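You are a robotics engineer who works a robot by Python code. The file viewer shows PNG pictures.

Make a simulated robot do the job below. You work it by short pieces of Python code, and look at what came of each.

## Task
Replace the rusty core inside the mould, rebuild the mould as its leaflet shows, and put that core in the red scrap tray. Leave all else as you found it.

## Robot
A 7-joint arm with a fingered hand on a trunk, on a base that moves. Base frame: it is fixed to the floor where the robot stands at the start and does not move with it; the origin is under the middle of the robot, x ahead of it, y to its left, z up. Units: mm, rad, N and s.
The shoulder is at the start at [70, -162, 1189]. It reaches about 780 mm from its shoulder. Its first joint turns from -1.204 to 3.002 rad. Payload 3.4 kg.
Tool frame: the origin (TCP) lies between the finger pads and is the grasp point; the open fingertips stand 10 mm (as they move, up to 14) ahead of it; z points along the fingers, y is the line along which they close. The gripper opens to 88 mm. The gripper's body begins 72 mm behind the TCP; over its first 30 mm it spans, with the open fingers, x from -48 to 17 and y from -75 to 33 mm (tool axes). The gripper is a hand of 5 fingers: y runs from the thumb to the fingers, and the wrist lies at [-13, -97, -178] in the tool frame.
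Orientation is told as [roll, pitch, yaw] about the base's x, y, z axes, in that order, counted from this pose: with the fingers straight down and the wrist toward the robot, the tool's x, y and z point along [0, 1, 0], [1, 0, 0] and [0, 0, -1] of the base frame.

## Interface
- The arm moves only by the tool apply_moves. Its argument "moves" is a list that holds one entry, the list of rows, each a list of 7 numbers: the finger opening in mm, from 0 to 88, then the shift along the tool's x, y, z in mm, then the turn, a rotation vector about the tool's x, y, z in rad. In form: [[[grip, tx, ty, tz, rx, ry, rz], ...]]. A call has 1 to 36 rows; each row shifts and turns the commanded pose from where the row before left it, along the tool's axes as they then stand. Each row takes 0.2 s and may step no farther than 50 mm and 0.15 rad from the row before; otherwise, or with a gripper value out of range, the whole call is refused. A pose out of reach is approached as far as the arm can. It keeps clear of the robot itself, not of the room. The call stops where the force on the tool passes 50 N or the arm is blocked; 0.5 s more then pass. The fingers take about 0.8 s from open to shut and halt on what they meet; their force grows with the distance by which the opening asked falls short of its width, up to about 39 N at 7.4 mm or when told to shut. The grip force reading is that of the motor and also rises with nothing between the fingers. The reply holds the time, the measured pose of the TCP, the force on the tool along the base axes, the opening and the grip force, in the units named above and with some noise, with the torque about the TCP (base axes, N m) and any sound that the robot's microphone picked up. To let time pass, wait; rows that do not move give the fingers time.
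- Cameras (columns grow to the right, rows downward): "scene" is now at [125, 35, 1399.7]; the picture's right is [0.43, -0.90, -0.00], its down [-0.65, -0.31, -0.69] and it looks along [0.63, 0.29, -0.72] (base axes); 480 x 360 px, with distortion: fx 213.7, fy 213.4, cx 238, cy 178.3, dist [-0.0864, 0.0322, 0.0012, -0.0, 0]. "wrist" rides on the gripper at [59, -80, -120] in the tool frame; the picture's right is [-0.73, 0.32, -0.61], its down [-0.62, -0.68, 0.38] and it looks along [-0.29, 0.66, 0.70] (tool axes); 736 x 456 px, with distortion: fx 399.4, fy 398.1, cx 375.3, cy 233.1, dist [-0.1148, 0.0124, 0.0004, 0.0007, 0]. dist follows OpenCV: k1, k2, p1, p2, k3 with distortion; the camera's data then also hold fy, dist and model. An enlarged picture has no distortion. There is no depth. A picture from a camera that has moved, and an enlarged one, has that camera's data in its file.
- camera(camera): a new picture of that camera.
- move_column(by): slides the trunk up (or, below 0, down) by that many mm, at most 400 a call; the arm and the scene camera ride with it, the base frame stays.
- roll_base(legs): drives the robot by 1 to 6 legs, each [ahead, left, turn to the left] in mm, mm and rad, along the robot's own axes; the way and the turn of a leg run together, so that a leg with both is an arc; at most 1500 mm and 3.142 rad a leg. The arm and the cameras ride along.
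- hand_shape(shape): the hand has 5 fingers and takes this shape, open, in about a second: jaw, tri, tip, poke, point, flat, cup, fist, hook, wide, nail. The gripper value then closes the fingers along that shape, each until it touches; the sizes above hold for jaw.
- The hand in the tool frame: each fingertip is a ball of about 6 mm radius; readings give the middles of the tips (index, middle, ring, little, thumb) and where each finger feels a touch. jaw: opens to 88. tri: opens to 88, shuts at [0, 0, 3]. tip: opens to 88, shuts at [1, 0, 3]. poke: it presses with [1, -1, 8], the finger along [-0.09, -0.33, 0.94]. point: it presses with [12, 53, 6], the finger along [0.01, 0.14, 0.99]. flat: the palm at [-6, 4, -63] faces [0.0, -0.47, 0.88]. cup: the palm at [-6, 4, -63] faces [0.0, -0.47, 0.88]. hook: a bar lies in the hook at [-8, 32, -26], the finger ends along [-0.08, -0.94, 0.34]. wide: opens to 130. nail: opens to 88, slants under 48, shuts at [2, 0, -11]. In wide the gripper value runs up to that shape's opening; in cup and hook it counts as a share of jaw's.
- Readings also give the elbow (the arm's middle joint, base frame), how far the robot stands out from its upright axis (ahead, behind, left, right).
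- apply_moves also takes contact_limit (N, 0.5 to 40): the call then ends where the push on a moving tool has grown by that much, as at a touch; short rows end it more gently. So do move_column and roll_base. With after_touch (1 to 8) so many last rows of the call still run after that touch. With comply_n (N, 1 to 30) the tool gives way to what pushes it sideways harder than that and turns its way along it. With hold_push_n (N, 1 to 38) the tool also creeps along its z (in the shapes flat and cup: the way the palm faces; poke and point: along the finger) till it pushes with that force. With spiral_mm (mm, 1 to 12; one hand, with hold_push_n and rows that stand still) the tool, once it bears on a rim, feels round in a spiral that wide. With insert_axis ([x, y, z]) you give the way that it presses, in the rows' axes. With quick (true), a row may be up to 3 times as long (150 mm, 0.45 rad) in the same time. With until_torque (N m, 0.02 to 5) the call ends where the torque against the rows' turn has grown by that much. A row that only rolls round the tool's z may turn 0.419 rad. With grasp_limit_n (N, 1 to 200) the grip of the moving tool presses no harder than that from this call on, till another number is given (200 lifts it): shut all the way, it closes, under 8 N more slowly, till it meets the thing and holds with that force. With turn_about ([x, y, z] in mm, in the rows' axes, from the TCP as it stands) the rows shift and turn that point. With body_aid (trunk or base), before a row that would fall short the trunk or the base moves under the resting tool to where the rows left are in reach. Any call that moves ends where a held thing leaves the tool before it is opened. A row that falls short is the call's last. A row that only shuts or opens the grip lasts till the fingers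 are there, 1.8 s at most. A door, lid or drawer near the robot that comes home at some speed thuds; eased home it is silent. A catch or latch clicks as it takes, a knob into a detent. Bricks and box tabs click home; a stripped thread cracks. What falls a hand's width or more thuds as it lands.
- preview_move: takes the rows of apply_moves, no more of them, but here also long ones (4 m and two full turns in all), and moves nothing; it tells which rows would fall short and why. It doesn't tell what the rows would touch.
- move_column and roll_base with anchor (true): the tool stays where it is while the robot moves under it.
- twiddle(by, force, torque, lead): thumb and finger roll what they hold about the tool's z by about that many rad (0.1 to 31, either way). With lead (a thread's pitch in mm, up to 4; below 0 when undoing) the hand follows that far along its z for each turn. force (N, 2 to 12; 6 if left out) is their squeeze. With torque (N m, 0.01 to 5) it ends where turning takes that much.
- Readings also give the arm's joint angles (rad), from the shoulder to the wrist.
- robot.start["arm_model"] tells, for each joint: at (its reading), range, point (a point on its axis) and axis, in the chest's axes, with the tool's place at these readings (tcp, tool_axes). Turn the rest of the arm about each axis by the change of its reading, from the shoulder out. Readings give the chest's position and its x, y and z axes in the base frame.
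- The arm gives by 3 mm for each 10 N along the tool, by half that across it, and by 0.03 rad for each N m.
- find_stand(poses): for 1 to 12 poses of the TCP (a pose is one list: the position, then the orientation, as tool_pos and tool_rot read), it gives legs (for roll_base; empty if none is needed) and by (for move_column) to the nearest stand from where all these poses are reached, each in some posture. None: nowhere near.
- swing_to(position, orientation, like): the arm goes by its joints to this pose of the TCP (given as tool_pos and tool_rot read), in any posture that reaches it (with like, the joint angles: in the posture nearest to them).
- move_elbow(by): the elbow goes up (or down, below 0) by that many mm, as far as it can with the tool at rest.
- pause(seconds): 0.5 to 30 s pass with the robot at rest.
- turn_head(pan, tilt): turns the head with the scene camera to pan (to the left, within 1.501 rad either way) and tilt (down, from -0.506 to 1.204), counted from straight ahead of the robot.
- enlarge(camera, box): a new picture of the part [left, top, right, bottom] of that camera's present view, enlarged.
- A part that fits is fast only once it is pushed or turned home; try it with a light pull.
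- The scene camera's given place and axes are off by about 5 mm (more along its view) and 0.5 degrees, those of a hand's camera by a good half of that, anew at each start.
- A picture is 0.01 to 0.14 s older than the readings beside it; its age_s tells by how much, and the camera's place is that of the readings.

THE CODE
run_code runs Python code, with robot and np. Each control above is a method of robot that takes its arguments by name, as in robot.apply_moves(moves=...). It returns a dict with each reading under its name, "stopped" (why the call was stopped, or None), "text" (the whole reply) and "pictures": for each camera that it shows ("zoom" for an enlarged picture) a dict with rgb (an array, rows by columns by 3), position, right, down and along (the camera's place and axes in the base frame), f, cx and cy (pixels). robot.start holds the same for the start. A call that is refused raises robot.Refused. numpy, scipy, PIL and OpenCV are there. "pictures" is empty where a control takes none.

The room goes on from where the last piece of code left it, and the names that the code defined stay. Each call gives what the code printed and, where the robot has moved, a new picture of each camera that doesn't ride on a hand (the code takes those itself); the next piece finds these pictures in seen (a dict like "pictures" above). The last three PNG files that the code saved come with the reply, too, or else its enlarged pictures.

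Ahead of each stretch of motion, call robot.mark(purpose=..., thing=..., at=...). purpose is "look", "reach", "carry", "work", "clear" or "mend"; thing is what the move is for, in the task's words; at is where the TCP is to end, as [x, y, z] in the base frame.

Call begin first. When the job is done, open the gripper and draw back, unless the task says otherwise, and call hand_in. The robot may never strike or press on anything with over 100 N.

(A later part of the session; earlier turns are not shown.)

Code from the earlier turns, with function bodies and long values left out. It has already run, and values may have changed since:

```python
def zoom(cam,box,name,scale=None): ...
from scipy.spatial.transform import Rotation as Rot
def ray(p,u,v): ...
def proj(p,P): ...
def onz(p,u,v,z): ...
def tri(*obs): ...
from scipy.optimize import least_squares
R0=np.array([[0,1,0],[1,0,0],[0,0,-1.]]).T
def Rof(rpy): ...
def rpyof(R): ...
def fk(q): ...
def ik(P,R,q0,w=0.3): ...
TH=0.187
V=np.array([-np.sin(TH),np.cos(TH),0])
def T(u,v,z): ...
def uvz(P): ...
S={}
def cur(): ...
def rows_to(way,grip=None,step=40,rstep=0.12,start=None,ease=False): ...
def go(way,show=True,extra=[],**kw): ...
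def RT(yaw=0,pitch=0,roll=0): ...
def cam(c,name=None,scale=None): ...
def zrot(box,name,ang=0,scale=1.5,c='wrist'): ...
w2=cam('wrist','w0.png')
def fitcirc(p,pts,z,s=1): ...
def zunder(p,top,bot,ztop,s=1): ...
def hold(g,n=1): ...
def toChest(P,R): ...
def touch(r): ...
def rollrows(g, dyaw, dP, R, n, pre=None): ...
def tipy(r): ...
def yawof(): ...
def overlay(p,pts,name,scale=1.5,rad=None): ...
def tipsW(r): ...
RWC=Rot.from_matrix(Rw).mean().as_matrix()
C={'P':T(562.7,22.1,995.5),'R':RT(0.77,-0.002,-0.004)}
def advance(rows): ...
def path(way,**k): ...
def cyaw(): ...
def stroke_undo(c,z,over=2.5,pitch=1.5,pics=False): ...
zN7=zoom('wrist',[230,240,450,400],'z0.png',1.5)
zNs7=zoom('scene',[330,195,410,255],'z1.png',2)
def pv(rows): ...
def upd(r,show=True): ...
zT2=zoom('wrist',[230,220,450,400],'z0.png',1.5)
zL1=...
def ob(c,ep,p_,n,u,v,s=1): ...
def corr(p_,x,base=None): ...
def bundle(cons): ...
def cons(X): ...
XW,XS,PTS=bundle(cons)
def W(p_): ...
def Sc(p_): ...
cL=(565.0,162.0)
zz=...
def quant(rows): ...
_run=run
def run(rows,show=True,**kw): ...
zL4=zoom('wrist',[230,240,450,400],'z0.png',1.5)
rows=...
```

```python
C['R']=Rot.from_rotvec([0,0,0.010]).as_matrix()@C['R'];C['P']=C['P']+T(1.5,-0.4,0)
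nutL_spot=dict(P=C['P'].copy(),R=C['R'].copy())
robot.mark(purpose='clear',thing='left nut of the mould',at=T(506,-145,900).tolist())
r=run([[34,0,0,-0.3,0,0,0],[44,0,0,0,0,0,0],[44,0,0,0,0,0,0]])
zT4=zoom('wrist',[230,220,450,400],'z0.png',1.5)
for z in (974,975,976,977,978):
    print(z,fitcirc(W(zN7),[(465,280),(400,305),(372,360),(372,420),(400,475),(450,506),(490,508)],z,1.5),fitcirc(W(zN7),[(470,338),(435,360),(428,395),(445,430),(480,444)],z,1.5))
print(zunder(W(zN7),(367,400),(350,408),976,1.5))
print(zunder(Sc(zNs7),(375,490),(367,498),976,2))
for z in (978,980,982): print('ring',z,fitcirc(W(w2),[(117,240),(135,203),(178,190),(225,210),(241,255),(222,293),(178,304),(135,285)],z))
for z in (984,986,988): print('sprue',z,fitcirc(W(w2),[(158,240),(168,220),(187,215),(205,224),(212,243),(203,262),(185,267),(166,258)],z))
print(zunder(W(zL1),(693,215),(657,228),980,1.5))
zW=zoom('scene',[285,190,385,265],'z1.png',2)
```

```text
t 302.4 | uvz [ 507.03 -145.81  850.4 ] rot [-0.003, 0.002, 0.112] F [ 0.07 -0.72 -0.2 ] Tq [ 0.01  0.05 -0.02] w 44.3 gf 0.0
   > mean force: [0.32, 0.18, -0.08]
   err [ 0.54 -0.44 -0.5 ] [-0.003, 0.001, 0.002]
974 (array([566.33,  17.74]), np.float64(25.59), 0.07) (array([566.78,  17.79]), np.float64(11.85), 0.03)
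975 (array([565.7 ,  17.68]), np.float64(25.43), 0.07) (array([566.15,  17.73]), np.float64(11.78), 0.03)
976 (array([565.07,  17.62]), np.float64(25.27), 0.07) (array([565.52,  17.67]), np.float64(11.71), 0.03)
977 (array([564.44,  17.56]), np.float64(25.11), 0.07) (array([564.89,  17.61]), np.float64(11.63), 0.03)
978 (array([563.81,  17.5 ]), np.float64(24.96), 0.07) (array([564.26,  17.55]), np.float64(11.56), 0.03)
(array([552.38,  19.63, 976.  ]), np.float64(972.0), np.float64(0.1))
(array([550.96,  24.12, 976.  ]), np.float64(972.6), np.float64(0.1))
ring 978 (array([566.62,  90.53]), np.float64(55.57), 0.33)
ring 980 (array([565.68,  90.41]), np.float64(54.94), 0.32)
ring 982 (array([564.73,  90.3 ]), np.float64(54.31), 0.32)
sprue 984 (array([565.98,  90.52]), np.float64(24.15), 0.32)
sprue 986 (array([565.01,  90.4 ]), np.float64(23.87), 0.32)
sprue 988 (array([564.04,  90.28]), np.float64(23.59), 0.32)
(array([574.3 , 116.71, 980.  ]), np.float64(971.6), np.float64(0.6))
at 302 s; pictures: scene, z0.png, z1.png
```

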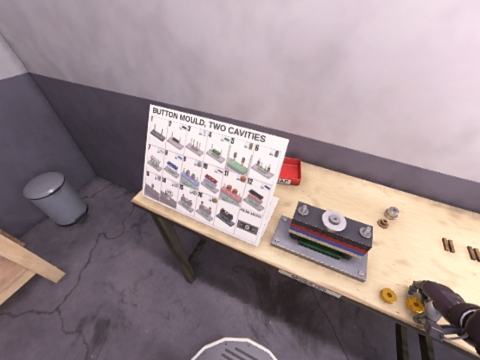

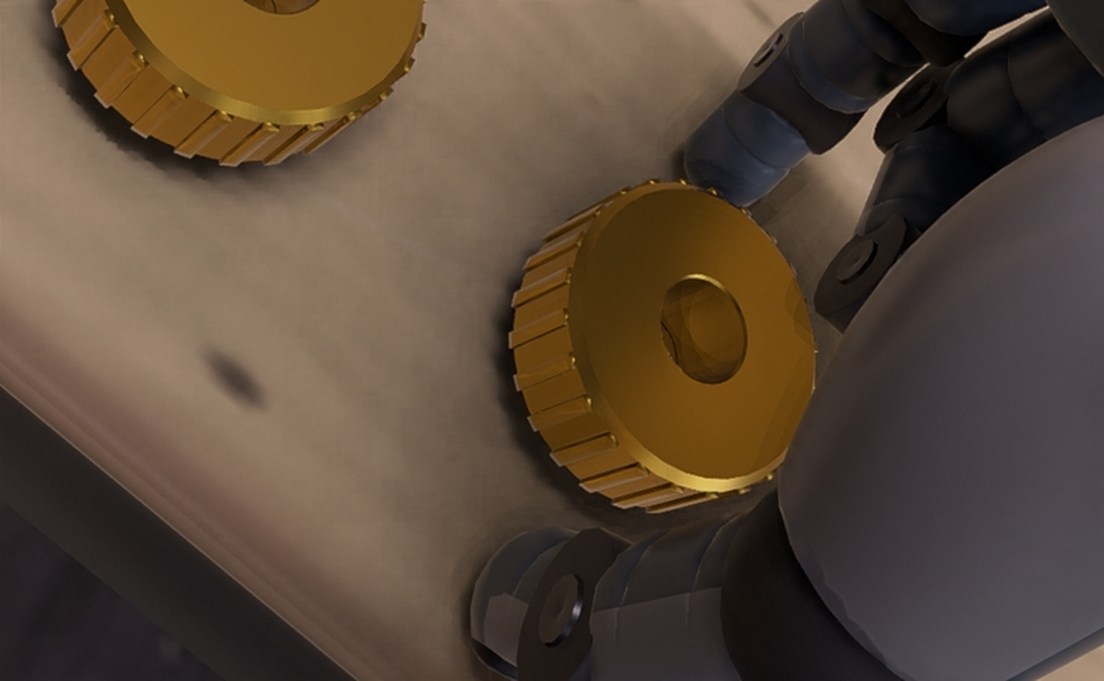

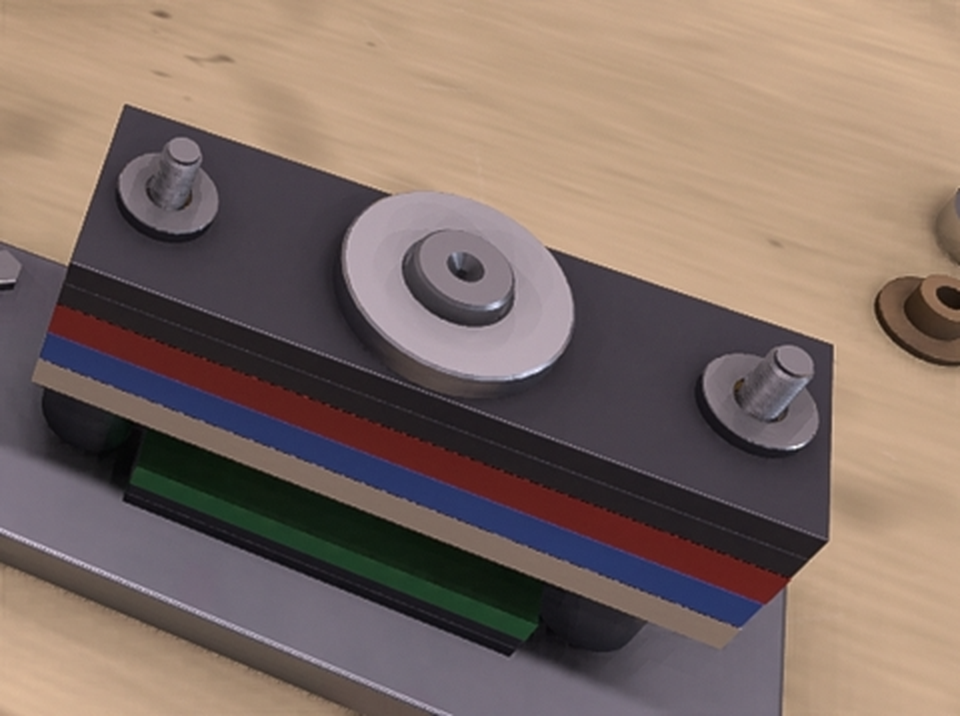

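```python
r=run(path([(C['P']+[0,0,45],None,46,25)]),False)
r=upd(robot.hand_shape(shape='nail'));print(r['fingertips']);S['gcmd']=88
robot.mark(purpose='reach',thing='right washer of the mould',at=T(564.3,17.8,978).tolist())
rows=path([(T(515,-110,985),RT(0.1),60,45),(T(548,-15,1022),RT(0.05),40,40),(T(564.3,17.8,1008),RT(0),36,20),(T(564.3,17.8,990),RT(0),36,10)])
if pv(rows):
    r=run(rows+hold(36));print(r['fingertips'])
    zW1=zoom('wrist',[230,220,450,400],'z0.png',1.5)
    zW1s=zoom('scene',[330,195,410,255],'z1.png',2)
```

```text
t 304.9 | uvz [ 507.19 -145.53  894.4 ] rot [-0.003, 0.002, 0.112] F [ 0.23  0.67 -0.3 ] Tq [0.   0.01 0.04] w 82.2 gf 0.1
[[-0.7, 48.2, 2.5], [-6.7, -2.9, -39.9], [-21.1, -6.5, -45.4], [-30.4, -7.1, -52.4], [-0.2, -48.6, 1.2]]
every row is in reach
t 307.5 | uvz [564.85  16.68 988.4 ] rot [-0.001, 0.006, 0.0] F [0.04 0.2  0.6 ] Tq [-0.03  0.02 -0.01] w 37.2 gf 0.0
   err [ 0.58 -1.08 -1.6 ] [-0.002, 0.006, 0.0]
[[0.9, 24.0, -10.9], [-6.7, -2.7, -38.6], [-21.1, -6.5, -45.4], [-31.3, -7.4, -51.4], [0.0, -25.1, -11.2]]
at 308 s; pictures: scene, z0.png, z1.png
```

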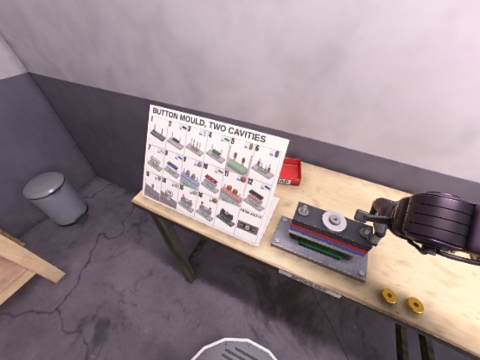

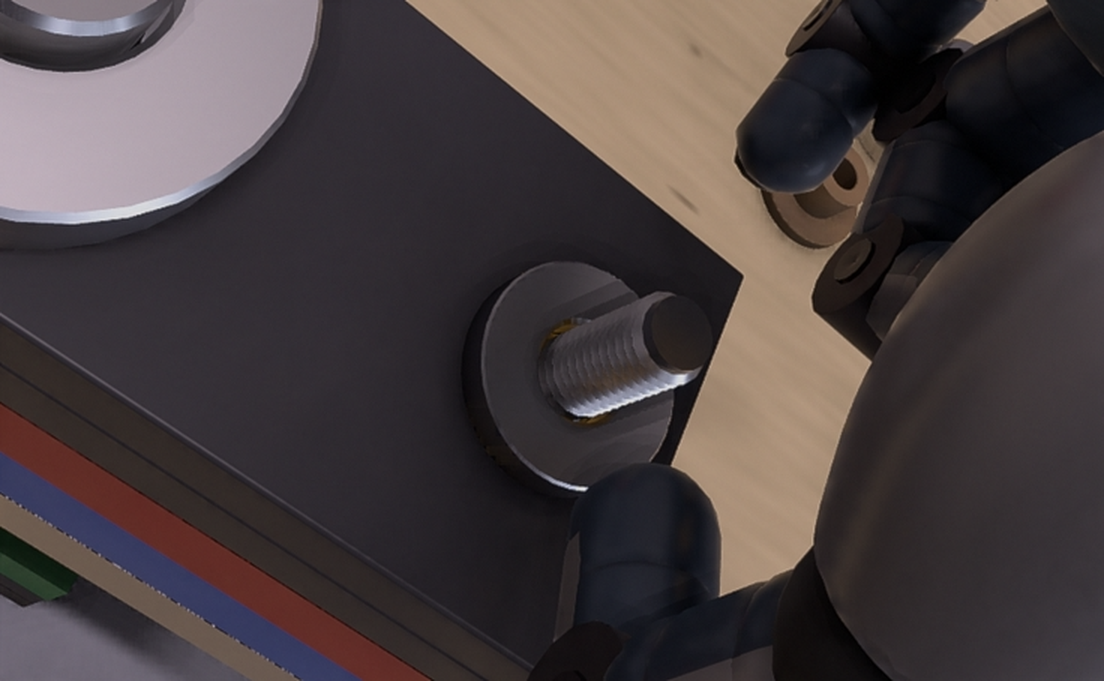

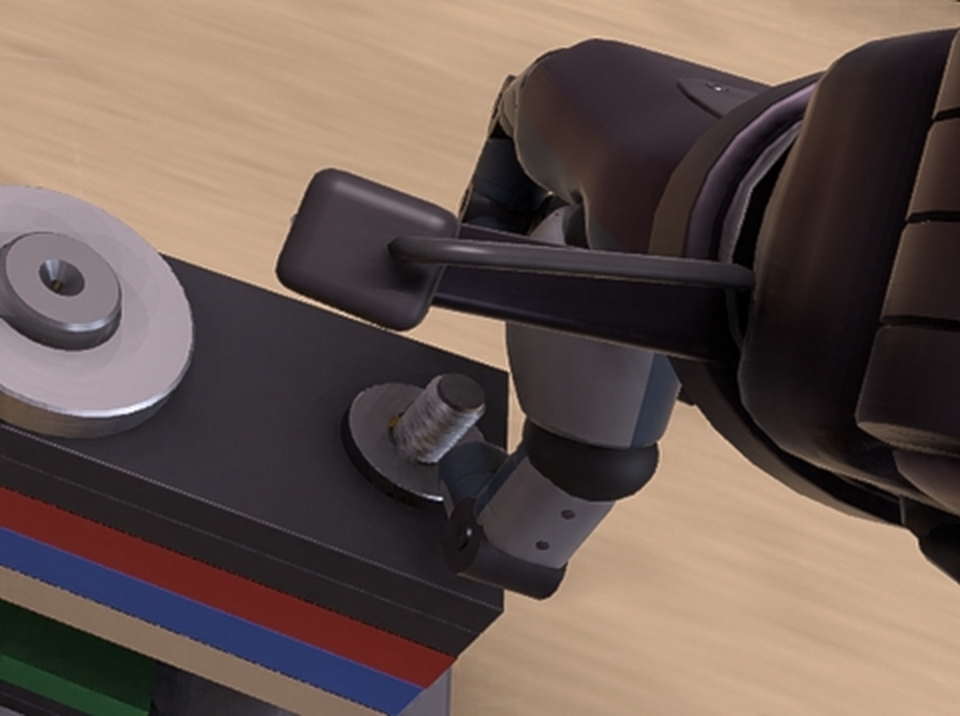

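```python
C['P']=C['P']+T(0.3,-0.7,-0.9)
r=run(path([(T(564.4,17.7,970.5),RT(0),36,8)]))
r=upd(robot.apply_moves(moves=[hold(36,4)],hold_push_n=3));print(r['fingertips'][0],r['fingertips'][4])
zW2=zoom('wrist',[280,200,500,380],'z0.png',1.5)
```

```text
t 309.1 | uvz [564.54  17.75 970.2 ] rot [0.001, 0.004, -0.002] F [ 1.04 -2.03  1.5 ] Tq [ 0.02  0.03 -0.04] w 37.2 gf 0.1
   > touch: [-, [-3.5, 1.3, -21.2], -, -, -]
   err [ 0.18  0.1  -0.3 ] [0.0, 0.004, -0.002]
t 310.3 | uvz [564.21  19.24 970.3 ] rot [0.001, 0.006, 0.0] F [ 1.39 -1.28  3.4 ] Tq [0.02 0.01 0.02] w 37.2 gf 0.2
   > mean force: [1.43, -1.37, 2.0]
   > touch: [-, [-4.4, 1.1, -22.5], -, -, -]
[0.9, 24.0, -10.9] [0.0, -25.1, -11.2]
at 310 s; pictures: scene, z0.png
```

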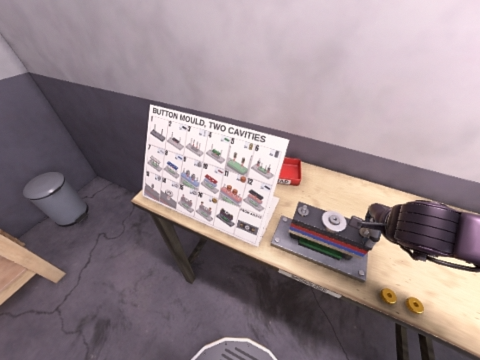

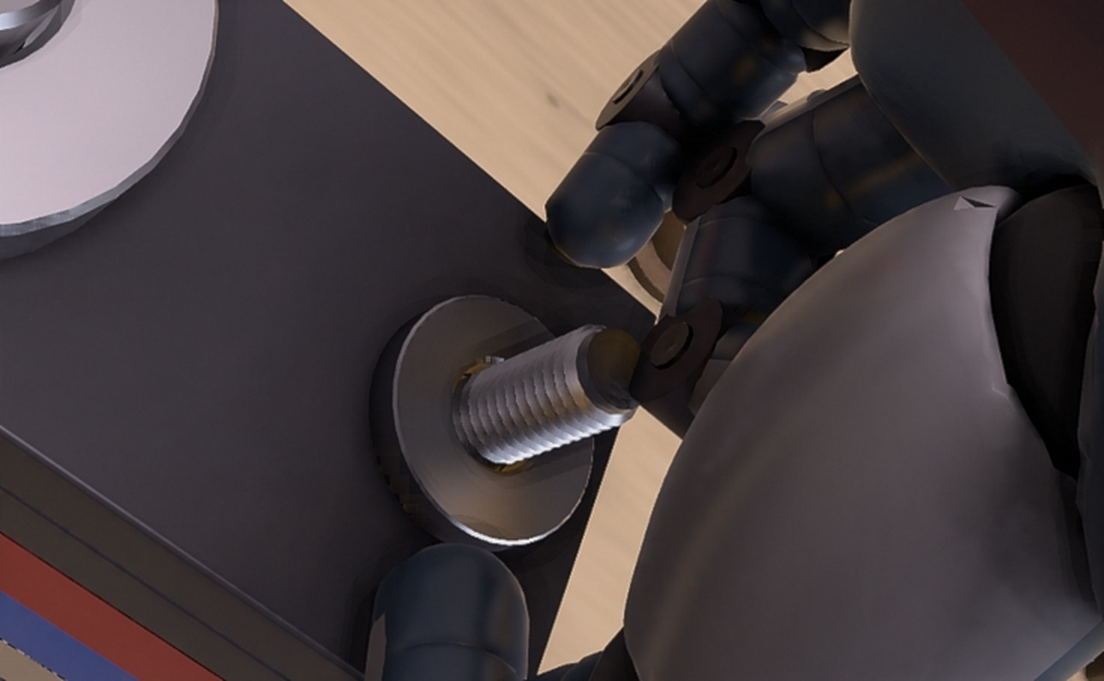

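```python
def RL(yaw=0,lean=0,pitch=0):
    return Rot.from_rotvec([0,0,TH+yaw]).as_matrix()@Rot.from_rotvec([lean,0,0]).as_matrix()@Rot.from_rotvec([0,pitch,0]).as_matrix()@R0
TIPN=np.array([0.3,0,-11.])
def tcp_for(Pt,R,off=TIPN): return Pt-R@off
C['P']=T(564.4,18.0,969.8)
RWs=RL(0,0.38)
robot.mark(purpose='mend',thing='right washer of the mould',at=tcp_for(T(564.4,17.9,977),RWs).tolist())
rows=path([(tcp_for(T(564.4,17.9,984),RL(0,0.1)),RL(0,0.1),36),(tcp_for(T(564.4,17.9,982),RWs),RWs,36)],rstep=0.1)
if pv(rows):
    r=run(rows)
    r=run(path([(tcp_for(T(564.4,17.9,973),RWs),RWs,36,1.5)]),contact_limit=2.5)
    print(r['fingertips'],r['joint angles'])
    print([uvz(x) for x in tipsW(r)])
    zW3=zoom('wrist',[280,200,500,380],'z0.png',1.5)
    zW3s=zoom('scene',[330,195,410,255],'z1.png',2)
```

```text
every row is in reach
t 311.5 | uvz [564.39  21.24 972.1 ] rot [0.378, 0.001, 0.0] F [-0.33 -0.14  0.2 ] Tq [-0.02 -0.03  0.  ] w 37.2 gf 0.0
   err [-0.01 -0.48  0.45] [-0.002, 0.001, 0.0]
t 313.4 | uvz [564.84  23.09 964.1 ] rot [0.376, 0.001, 0.0] F [ 0.59 -0.62  1.5 ] Tq [ 0.02 -0.01  0.04] w 36.5 gf 0.0
   > touch: [[-2.6, 21.2, -5.4], -, -, -, -]
   > stopped in row 6: the force on the tool changed by as much as was asked; the commanded pose now lies on the row's line, as far along as the tool got
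   C [564.4   21.68 964.13]
[[0.9, 24.0, -10.9], [-6.9, -2.8, -39.1], [-21.1, -6.5, -45.4], [-31.3, -7.4, -51.4], [0.9, -24.2, -12.9]] [1.686, 1.066, -1.951, 2.251, -2.358, 0.848, -1.492]
[array([588.85,  19.93, 974.55]), array([540.65,  19.19, 976.45])]
at 313 s; pictures: scene, z0.png, z1.png
```

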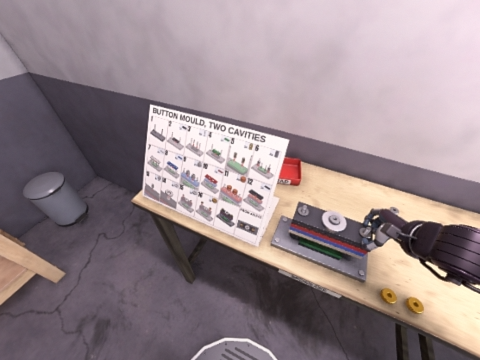

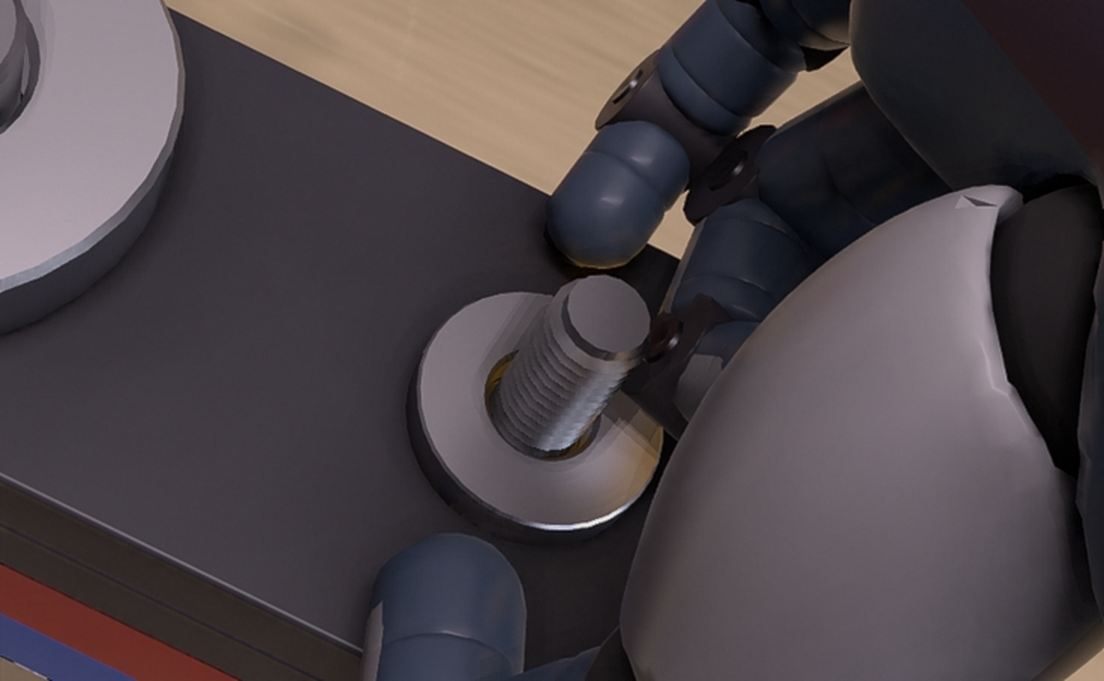

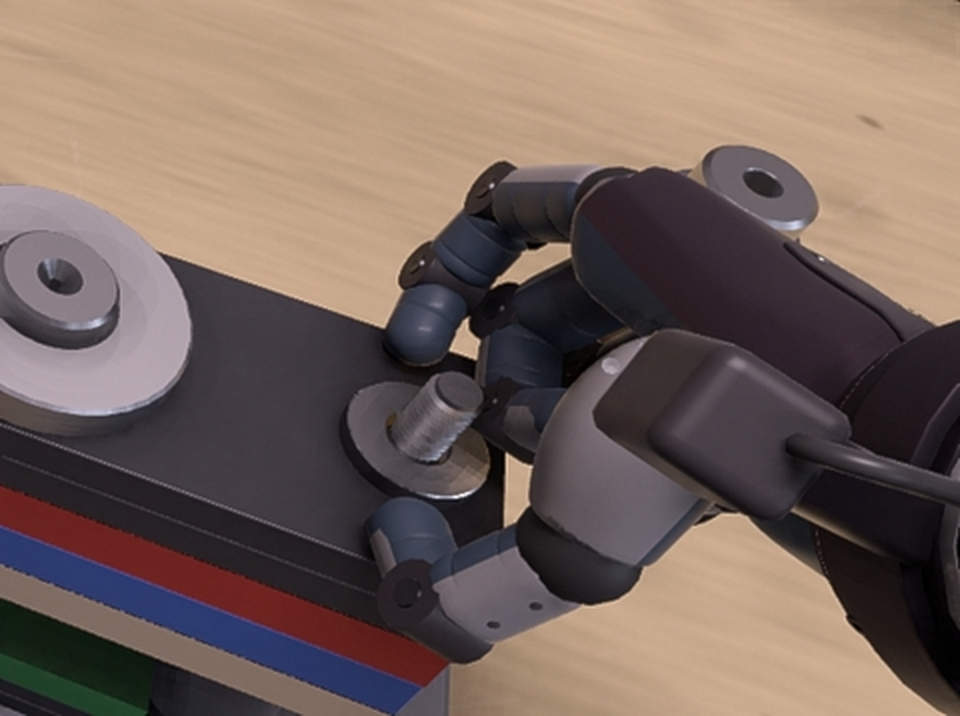

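```python
PWC=np.array([59.4,-79.8,-119.7])
def TF(p_):
    q=dict(p_);q.update(position=PWC.copy(),right=RWC[:,0],down=RWC[:,1],along=RWC[:,2]);return corr(q,XW)
def CW(p_,P=None,R=None):
    # wrist picture placed at a given (commanded) tool pose
    P=C['P'] if P is None else P;R=C['R'] if R is None else R
    q=TF(p_);q.update(position=P+R@q['position'],right=R@q['right'],down=R@q['down'],along=R@q['along']);return q
wp=[(520,293),(455,315),(423,370),(428,440),(475,503),(560,524),(625,505),(655,460)]
print(fitcirc(CW(zW3),wp,972.7,1.5),fitcirc(W(zW3),wp,972.7,1.5))
print('stud',uvz(onz(CW(zW3),608/1.5,313/1.5,990.5)))
print([uvz(C['P']+C['R']@np.array(S['fingertips'][i])) for i in (0,4)])
```

```text
(array([564.79,  16.31]), np.float64(25.49), 0.22) (array([566.36,  17.96]), np.float64(25.46), 0.22)
stud [565.63  16.05 990.5 ]
[array([588.4 ,  18.48, 974.59]), array([540.2 ,  17.73, 976.44])]
at 313 s; pictures: none, as the robot has not moved
```

```python
robot.mark(purpose='reach',thing='right washer of the mould',at=(C['P']-1.2*V).tolist())
r=run(path([(C['P']-1.2*V,None,36)])+hold(36,2),hold_push_n=3)
r=run(hold(0,3),hold_push_n=3,grasp_limit_n=5);print(r['fingertips'],[uvz(x) for x in tipsW(r)])
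zW4=zoom('wrist',[280,200,500,380],'z0.png',1.5)
```

```text
t 314.2 | uvz [564.63  20.89 965.2 ] rot [0.377, -0.003, 0.002] F [ 1.26 -0.34  3.4 ] Tq [-0.03 -0.04 -0.05] w 36.4 gf 0.1
   > mean force: [0.0, -0.52, 2.42]
   > touch: [[-2.6, 19.6, -5.1], -, -, -, -]
   err [0.23 0.38 1.11] [-0.002, -0.004, 0.002]
t 315.5 | uvz [564.09  21.81 963.6 ] rot [0.377, 0.0, 0.002] F [-0.28 -0.96  2.8 ] Tq [0.   0.02 0.01] w 21.8 gf 5.5
   > mean force: [0.5, 0.09, 2.99]
   > touch: [[-1.7, 11.5, -7.3], -, -, -, [-0.6, -15.0, -6.5]]
   err [-0.31  1.3  -0.49] [-0.003, -0.001, 0.002]
[[1.8, 16.3, -11.2], [-6.9, -3.4, -41.6], [-20.8, -6.2, -49.4], [-29.8, -6.5, -53.7], [1.8, -17.6, -11.6]] [array([580.39,  19.39, 974.68]), array([546.49,  19.18, 975.05])]
at 316 s; pictures: scene, z0.png
```

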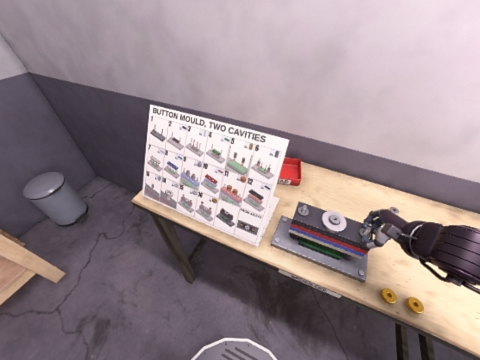

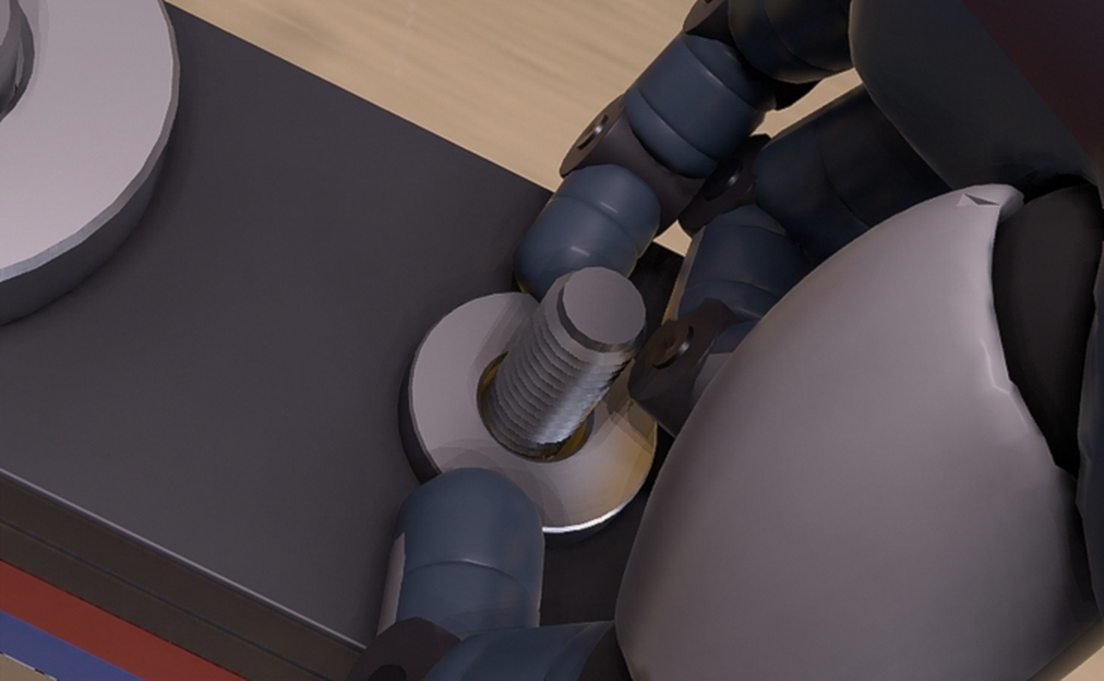

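```python
C['P']=T(564.4,21.1,963.4)
washR_seat=dict(P=C['P'].copy(),R=C['R'].copy(),pic=zW4)
robot.mark(purpose='carry',thing='right washer of the mould',at=T(565,-110,838).tolist())
r=run(path([(C['P']+[0,0,32],None,0,5.4)]),contact_limit=4);print(r['fingertips'])
zW5=zoom('wrist',[280,200,500,380],'z0.png',1.5)
zW5s=zoom('scene',[330,190,410,250],'z1.png',2)
```

```text
t 317.3 | uvz [564.71  22.4  994.5 ] rot [0.377, 0.0, 0.002] F [-0.59  0.11  0.1 ] Tq [0.   0.01 0.  ] w 20.1 gf 4.6
   > touch: [[-1.5, 12.2, -6.3], -, -, -, [-1.2, -13.7, -5.6]]
   err [ 0.31  1.27 -0.9 ] [-0.003, -0.001, 0.002]
[[2.8, 15.6, -11.1], [-7.1, -1.3, -47.9], [-21.0, -3.6, -53.5], [-31.8, -4.4, -58.1], [2.3, -17.3, -11.1]]
at 317 s; pictures: scene, z0.png, z1.png
```

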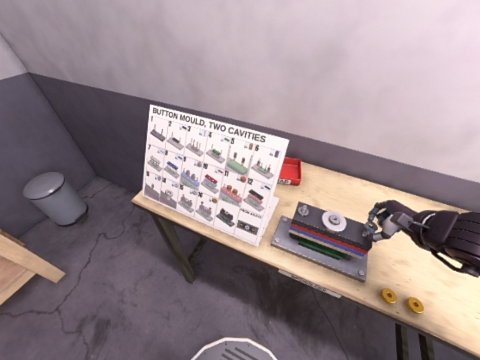

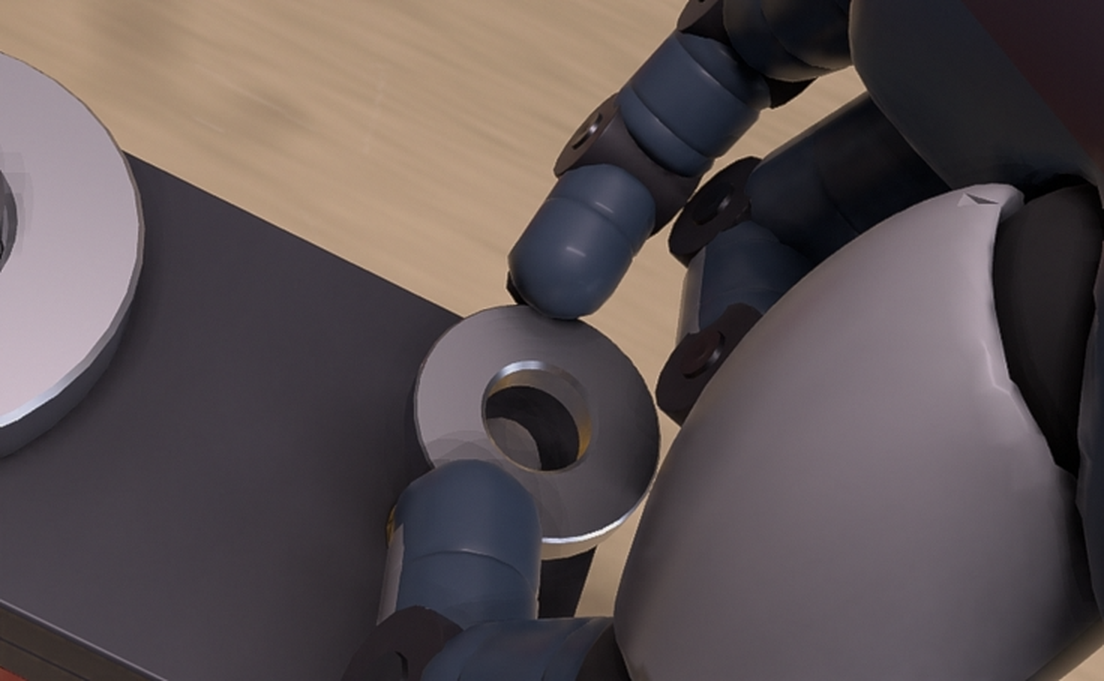

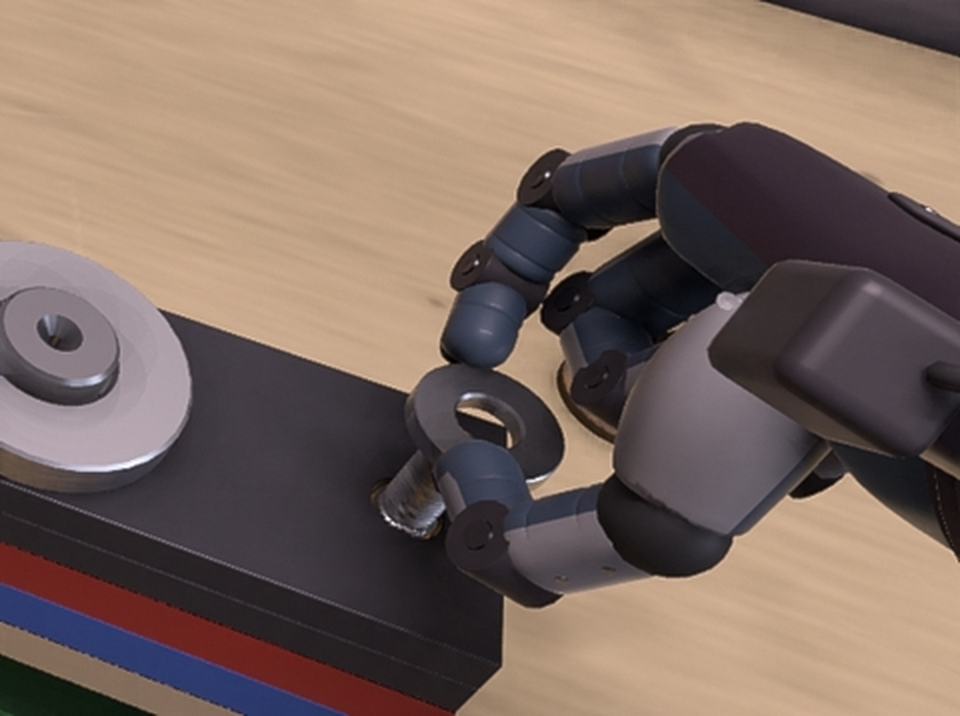

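```python
def fit3d(p,sets,x0,s=1.5,n0=(0,0)):
    # sets: list of (pts, radius, offset along normal); returns centre (uvz), tilt (du/dz, dv/dz)
    def f(x):
        c=T(*x[:3]);n=T(x[3],x[4],1);n=n/np.linalg.norm(n);res=[]
        for pts,rad,off in sets:
            for u,v in pts:
                o,d=ray(p,(u-(s-1)/2)/s,(v-(s-1)/2)/s);cc=c+off*n
                Q=o+d*((cc-o)@n)/(d@n);res.append(np.linalg.norm(Q-cc)-rad)
        return res
    q=least_squares(f,np.r_[x0,n0]);return q.x,round(float(np.sqrt(np.mean(q.fun**2))),3)
print(fit3d(CW(zW3,T(564.4,21.68,964.1)),[(wp,12.6,0)],(564,17,973)))
wp5=[(520,305),(470,317),(430,355),(416,400),(428,455),(560,540),(610,525),(648,485),(659,440),(645,380),(600,328)]
ip5=[(530,362),(497,374),(482,405),(492,445),(540,471),(580,462),(592,425),(575,380)]
print(fit3d(CW(zW5),[(wp5,12.6,0),(ip5,5.85,0)],(564,17,1004)))
print(fit3d(Sc(zW5s),[([(460,364),(420,382),(406,412),(420,445),(540,480),(562,450),(550,410),(505,374)],12.6,0)],(564,17,1004),2))
```

```text
(array([564.94,  16.26, 972.74,  -0.07,   0.05]), 0.155)
(array([ 563.79,   15.48, 1003.57,   -0.06,    0.04]), 0.128)
(array([ 559.48,   19.65, 1008.6 ,   -0.15,    0.13]), 0.144)
at 317 s; pictures: none, as the robot has not moved
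```

```python
rows=path([(T(568,-30,995),None,0,28),(T(578,-70,950),None,0,32),(T(580,-77,880),None,0,38),(T(580,-77,843),None,0,19)])
if pv(rows):
    r=run(rows);print(r['joint angles'],r['elbow'])
    r=run(path([(T(580,-77,830),None,0,1.5)]),contact_limit=2)
    zW6=zoom('wrist',[280,200,500,380],'z0.png',1.5)
```

```text
every row is in reach
t 318.4 | uvz [567.2  -19.29 992.5 ] rot [0.376, 0.001, -0.001] F [0.63 0.08 0.5 ] Tq [-0.02 -0.04 -0.02] w 6.6 gf 0.1
   > heard: thud
   > stopped in row 4: the held thing left the tool; the commanded pose is now the measured one
   C [567.23 -19.11 995.09]
[1.766, 1.201, -1.925, 2.232, -2.145, 0.819, -1.735] [363.6, -235.4, 1204.0]
Traceback (most recent call last):
  File "code40", line 5, in <module>
    r=run(path([(T(580,-77,830),None,0,1.5)]),contact_limit=2)
  File "code30", line 14, in run
    def run(rows,show=True,**kw): return _run(quant(rows),show,**kw)
                                         ~~~~^^^^^^^^^^^^^^^^^^^^^^^
  File "code26", line 4, in run
    r=robot.apply_moves(moves=[rows],**kw);upd(r,show)
Refused: the rows must be a list of 1 to 36 entries
at 318 s; pictures: scene
```

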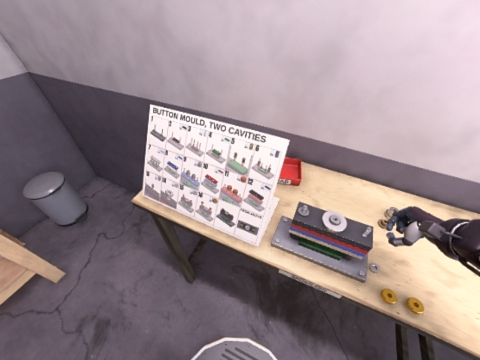

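```python
zD=zoom('scene',[345,245,405,290],'z0.png',2)
wD=cam('wrist','w0.png')
print(S['fingertips'])
```

```text
[[2.5, 7.6, -9.9], [-7.0, -4.3, -40.0], [-21.1, -6.1, -46.8], [-31.3, -6.6, -52.0], [1.1, -11.4, -10.7]]
at 318 s; pictures: z0.png, w0.png
```

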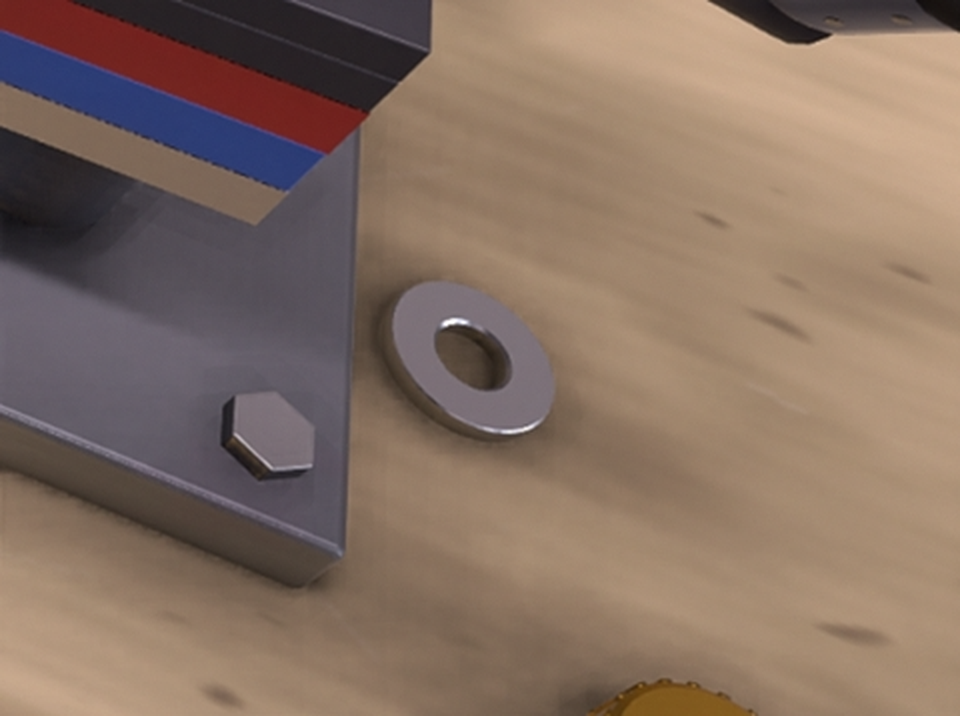

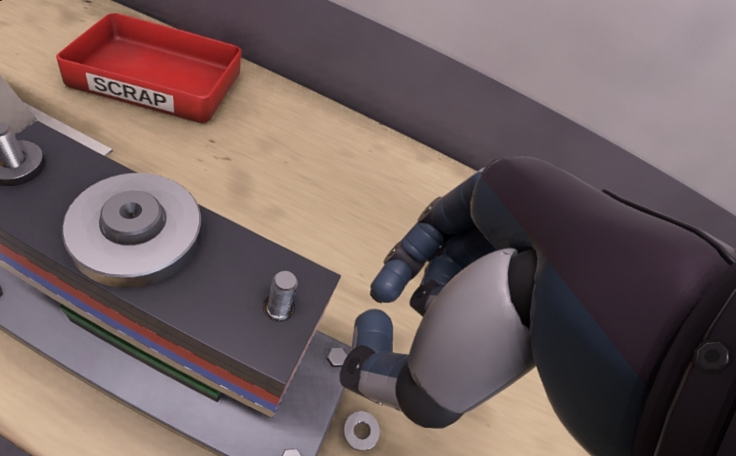

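```python
def fitT(p,sets,x0,s=1.5,n=None):
    # circle fit in the tool frame; n = fixed normal (tool axes) or None for free
    q=TF(p)
    def f(x):
        nn=np.array(n,float) if n is not None else np.array([x[3],x[4],-1.]);nn=nn/np.linalg.norm(nn);res=[]
        for pts,rad,off in sets:
            for u,v in pts:
                o,d=ray(q,(u-(s-1)/2)/s,(v-(s-1)/2)/s);cc=x[:3]+off*nn
                Q=o+d*((cc-o)@nn)/(d@nn);res.append(np.linalg.norm(Q-cc)-rad)
        return res
    r_=least_squares(f,np.r_[x0] if n is not None else np.r_[x0,0,0]);return r_.x,round(float(np.sqrt(np.mean(r_.fun**2))),3)
def onT(p,u,v,z,s=1.5): return onz(TF(p),(u-(s-1)/2)/s,(v-(s-1)/2)/s,z)
for z in (0,-2,-4,-6): print(z,'nutR held',onT(zN7,686,290,z),'table',onT(zT2,677,330,z),'nutL held',onT(zL4,723,272,z),'table',onT(zT4,704,328,z))
print(fitT(zT2,[([(640,192),(590,215),(558,290),(566,380),(610,445),(690,479),(760,440),(787,370),(765,275),(705,208)],14.8,0)],(0,0,-3),n=(0,0,-1)))
print('fallen washer',fitcirc(Sc(zD),[(440,281),(400,298),(393,335),(425,392),(495,433),(545,415),(554,385),(520,320)],845.5,2),uvz(onz(W(wD),362,431,845.5)))
print('tray',[uvz(onz(W(wD),u,v,872)) for u,v in [(57,55),(108,14),(242,47),(208,99)]],[uvz(onz(W(wD),u,v,842)) for u,v in [(66,87),(205,123)]])
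```

```text
0 nutR held [-0.78  2.02  0.  ] table [-1.3   2.72  0.  ] nutL held [-3.79  6.32  0.  ] table [-4.28  5.1   0.  ]
-2 nutR held [ 0.25  0.68 -2.  ] table [-0.25  1.37 -2.  ] nutL held [-2.7  4.9 -2. ] table [-3.18  3.7  -2.  ]
-4 nutR held [ 1.29 -0.66 -4.  ] table [ 0.79  0.01 -4.  ] nutL held [-1.61  3.49 -4.  ] table [-2.09  2.31 -4.  ]
-6 nutR held [ 2.33 -2.01 -6.  ] table [ 1.84 -1.34 -6.  ] nutL held [-0.53  2.07 -6.  ] table [-0.99  0.92 -6.  ]
(array([ 1.92, -1.4 , -6.  ]), 0.192)
fallen washer (array([568.5 , -59.79]), np.float64(25.61), 0.16) [567.46 -60.37 845.5 ]
tray [array([737.09, 351.38, 872.  ]), array([831.69, 376.69, 872.  ]), array([879.55, 225.34, 872.  ]), array([772.15, 195.36, 872.  ])] [array([730.43, 341.1 , 842.  ]), array([770.15, 197.6 , 842.  ])]
at 318 s; pictures: none, as the robot has not moved
```

```python
class Halt(Exception): pass
def must(r):
    if r['stopped']: raise Halt(r['stopped'])
    return r
NAIL=np.array([2.3,0,-6.])
C['P']=T(567.2,-19.3,992.5);C['R']=Rof(S['tool_rot']);S['gcmd']=7
RW2=RL(0,0.15)
robot.mark(purpose='reach',thing='left washer of the mould',at=tcp_for(T(565,162,969),RW2,NAIL).tolist())
rows=path([(T(566,10,1012),RL(0,0.32),20,30),(T(565,140,1012),RW2,36,35),(tcp_for(T(565,162,1003),RW2,NAIL),RW2,36,20),(tcp_for(T(565,162,977),RW2,NAIL),RW2,36,9)])
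if pv(rows):
    r=must(run(rows,contact_limit=None) if False else run(rows));print(r['fingertips'])
    zW7=zoom('wrist',[280,200,500,380],'z0.png',1.5)
```

```text
every row is in reach
t 321.2 | uvz [565.92 161.1  972.1 ] rot [0.153, 0.004, 0.0] F [0.92 0.54 0.2 ] Tq [ 0.02 -0.    0.01] w 35.7 gf 0.1
   err [0.91 0.52 1.37] [0.002, 0.005, 0.0]
[[1.9, 23.6, -9.9], [-6.0, -2.9, -40.6], [-21.5, -5.3, -46.1], [-31.3, -6.6, -52.0], [0.6, -24.8, -10.9]]
at 321 s; pictures: scene, z0.png
```

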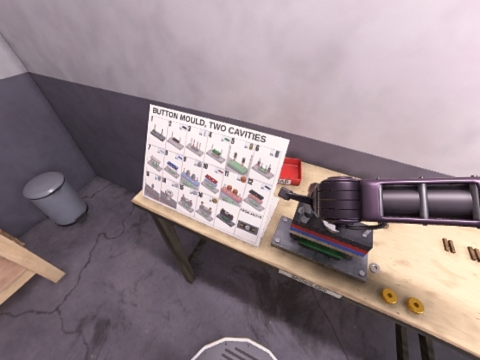

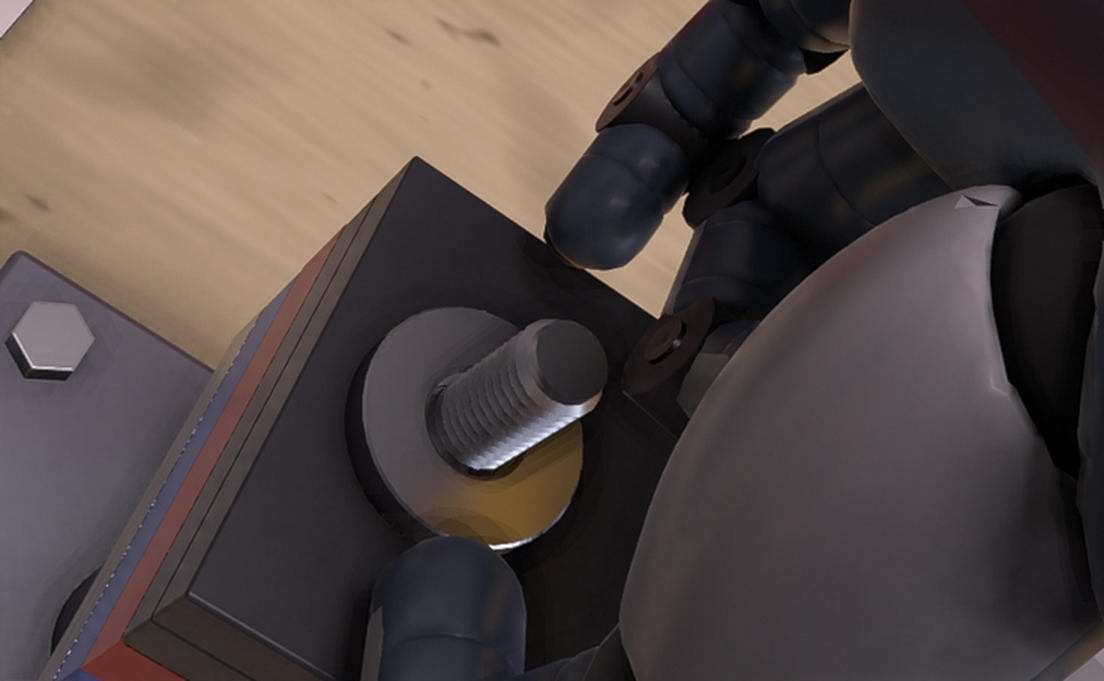

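```python
C['P']=C['P']+T(0.5,0.3,0.8)
wp7=[(455,307),(400,325),(368,370),(365,430),(400,495),(520,541),(565,510),(582,460),(510,324)]
for z in (972.5,974): print(z,fitcirc(CW(zW7),wp7,z,1.5),fitcirc(W(zW7),wp7,z,1.5))
print(fit3d(CW(zW7),[(wp7,12.7,0)],(565,162,973)))
for z in (990,992): print('stud',uvz(onz(CW(zW7),571/1.5,361/1.5,z)))
print('nail',uvz(C['P']+C['R']@NAIL))
```

```text
972.5 (array([565.54, 160.23]), np.float64(25.81), 0.16) (array([566.1 , 161.45]), np.float64(25.72), 0.16)
974 (array([564.61, 160.75]), np.float64(25.5), 0.16) (array([565.18, 161.95]), np.float64(25.42), 0.16)
(array([564.26, 161.08, 974.74,   0.03,   0.03]), 0.083)
stud [566.05 159.76 990.  ]
stud [564.61 160.57 992.  ]
nail [565.5  162.25 977.81]
at 321 s; pictures: none, as the robot has not moved
```

```python
tgt=tcp_for(T(565.0,160.6,974),RW2,NAIL)
r=must(run(path([(tgt,RW2,36,4)])))
r=run(path([(tgt-[0,0,9],RW2,36,1.5)]),contact_limit=2.5)
r=run(hold(36,2),hold_push_n=3)
r=run(hold(0,3),hold_push_n=3,grasp_limit_n=5);print(r['fingertips'],[uvz(x) for x in tipsW(r)])
zW8=zoom('wrist',[280,200,500,380],'z0.png',1.5)
```

```text
t 322.0 | uvz [563.86 159.35 968.4 ] rot [0.153, 0.004, 0.0] F [0.53 0.1  1.  ] Tq [-0.01  0.05 -0.01] w 35.7 gf 0.1
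   err [-1.15  0.13  0.66] [0.002, 0.005, 0.0]
t 323.7 | uvz [564.12 158.08 963.9 ] rot [0.153, 0.004, 0.0] F [-0.45  0.29  1.8 ] Tq [ 0.02  0.01 -0.03] w 36.3 gf 0.2
   > touch: [[-3.2, 20.9, -5.3], -, -, -, [-2.1, -19.5, -5.5]]
   > stopped in row 6: the force on the tool changed by as much as was asked; the commanded pose now lies on the row's line, as far along as the tool got
   C [565.  159.2 963.9]
t 324.4 | uvz [564.22 158.06 963.8 ] rot [0.153, 0.004, 0.0] F [-0.85  0.87  2.3 ] Tq [0.01 0.01 0.  ] w 36.3 gf 0.2
   > mean force: [-0.43, 0.13, 1.38]
   > touch: [[-2.4, 20.9, -5.0], -, -, -, [-2.5, -19.6, -4.9]]
   err [-0.78 -1.14 -0.1 ] [0.002, 0.005, 0.0]
t 325.6 | uvz [563.78 159.47 963.9 ] rot [0.153, 0.002, 0.0] F [ 1.05 -1.42  3.3 ] Tq [-0.02 -0.01 -0.03] w 23.4 gf 4.7
   > mean force: [0.39, 0.0, 2.4]
   > touch: [[1.2, 12.5, -7.7], -, -, -, [-1.0, -16.2, -6.3]]
   err [-1.23  0.27  0.  ] [0.003, 0.003, 0.0]
[[1.8, 17.0, -11.2], [-6.0, -2.9, -40.6], [-21.3, -5.7, -47.1], [-31.3, -6.6, -52.0], [2.7, -17.2, -12.2]] [array([580.8 , 159.54, 975.21]), array([546.6 , 160.28, 976.4 ])]
at 326 s; pictures: scene, z0.png
```

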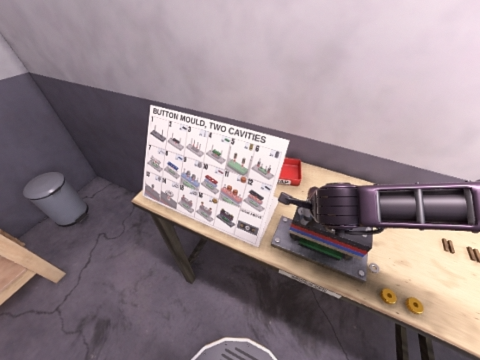

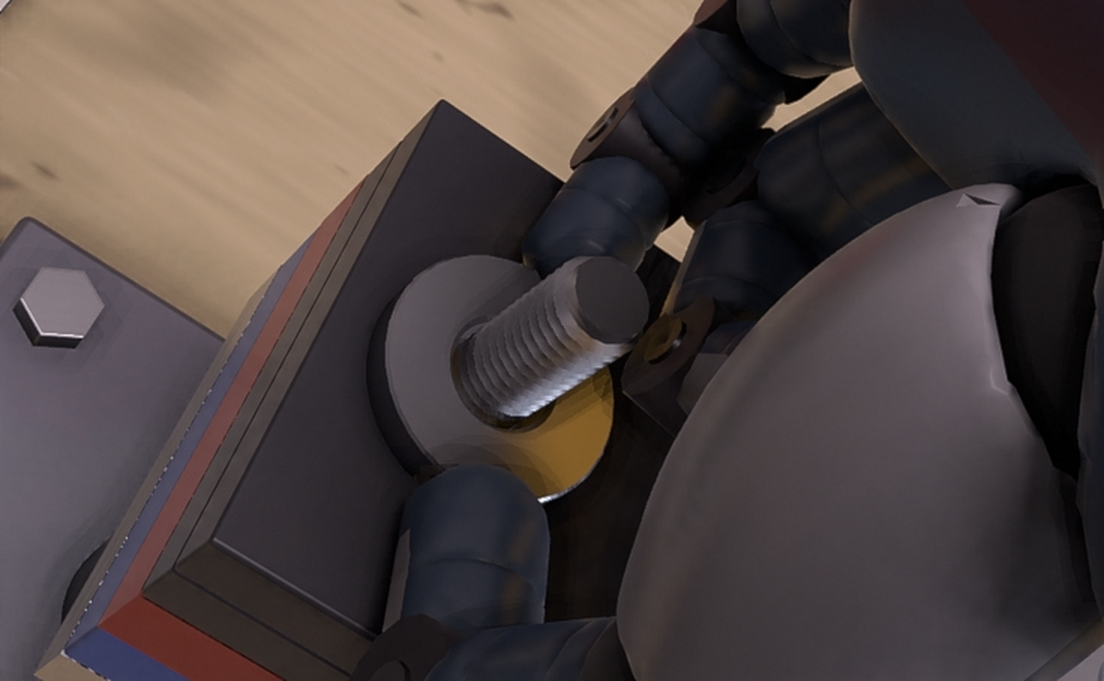

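```python
C['P']=T(564.2,158.8,963.2)
washL_seat=dict(P=C['P'].copy(),R=C['R'].copy(),pic=zW8)
robot.mark(purpose='carry',thing='left washer of the mould',at=T(580,-115,837).tolist())
r=run(path([(C['P']+[0,0,11],None,0,5.5)]),contact_limit=4);print(r['fingertips'])
zW9=zoom('wrist',[310,220,470,330],'z0.png',1.5)
zW9s=zoom('scene',[275,185,335,230],'z1.png',2)
```

```text
t 326.5 | uvz [564.08 160.53 973.7 ] rot [0.153, 0.005, 0.0] F [ 0.69 -1.76 -0.8 ] Tq [ 0.04  0.01 -0.03] w 20.0 gf 2.9
   > touch: [[4.1, 13.1, -6.0], -, -, -, [2.7, -13.9, -6.4]]
   err [-0.12  1.78 -0.52] [0.002, 0.006, 0.0]
[[2.0, 16.1, -9.6], [-6.8, -2.7, -46.9], [-20.6, -4.1, -50.4], [-29.5, -5.9, -56.2], [1.3, -16.6, -11.0]]
at 327 s; pictures: scene, z0.png, z1.png
```

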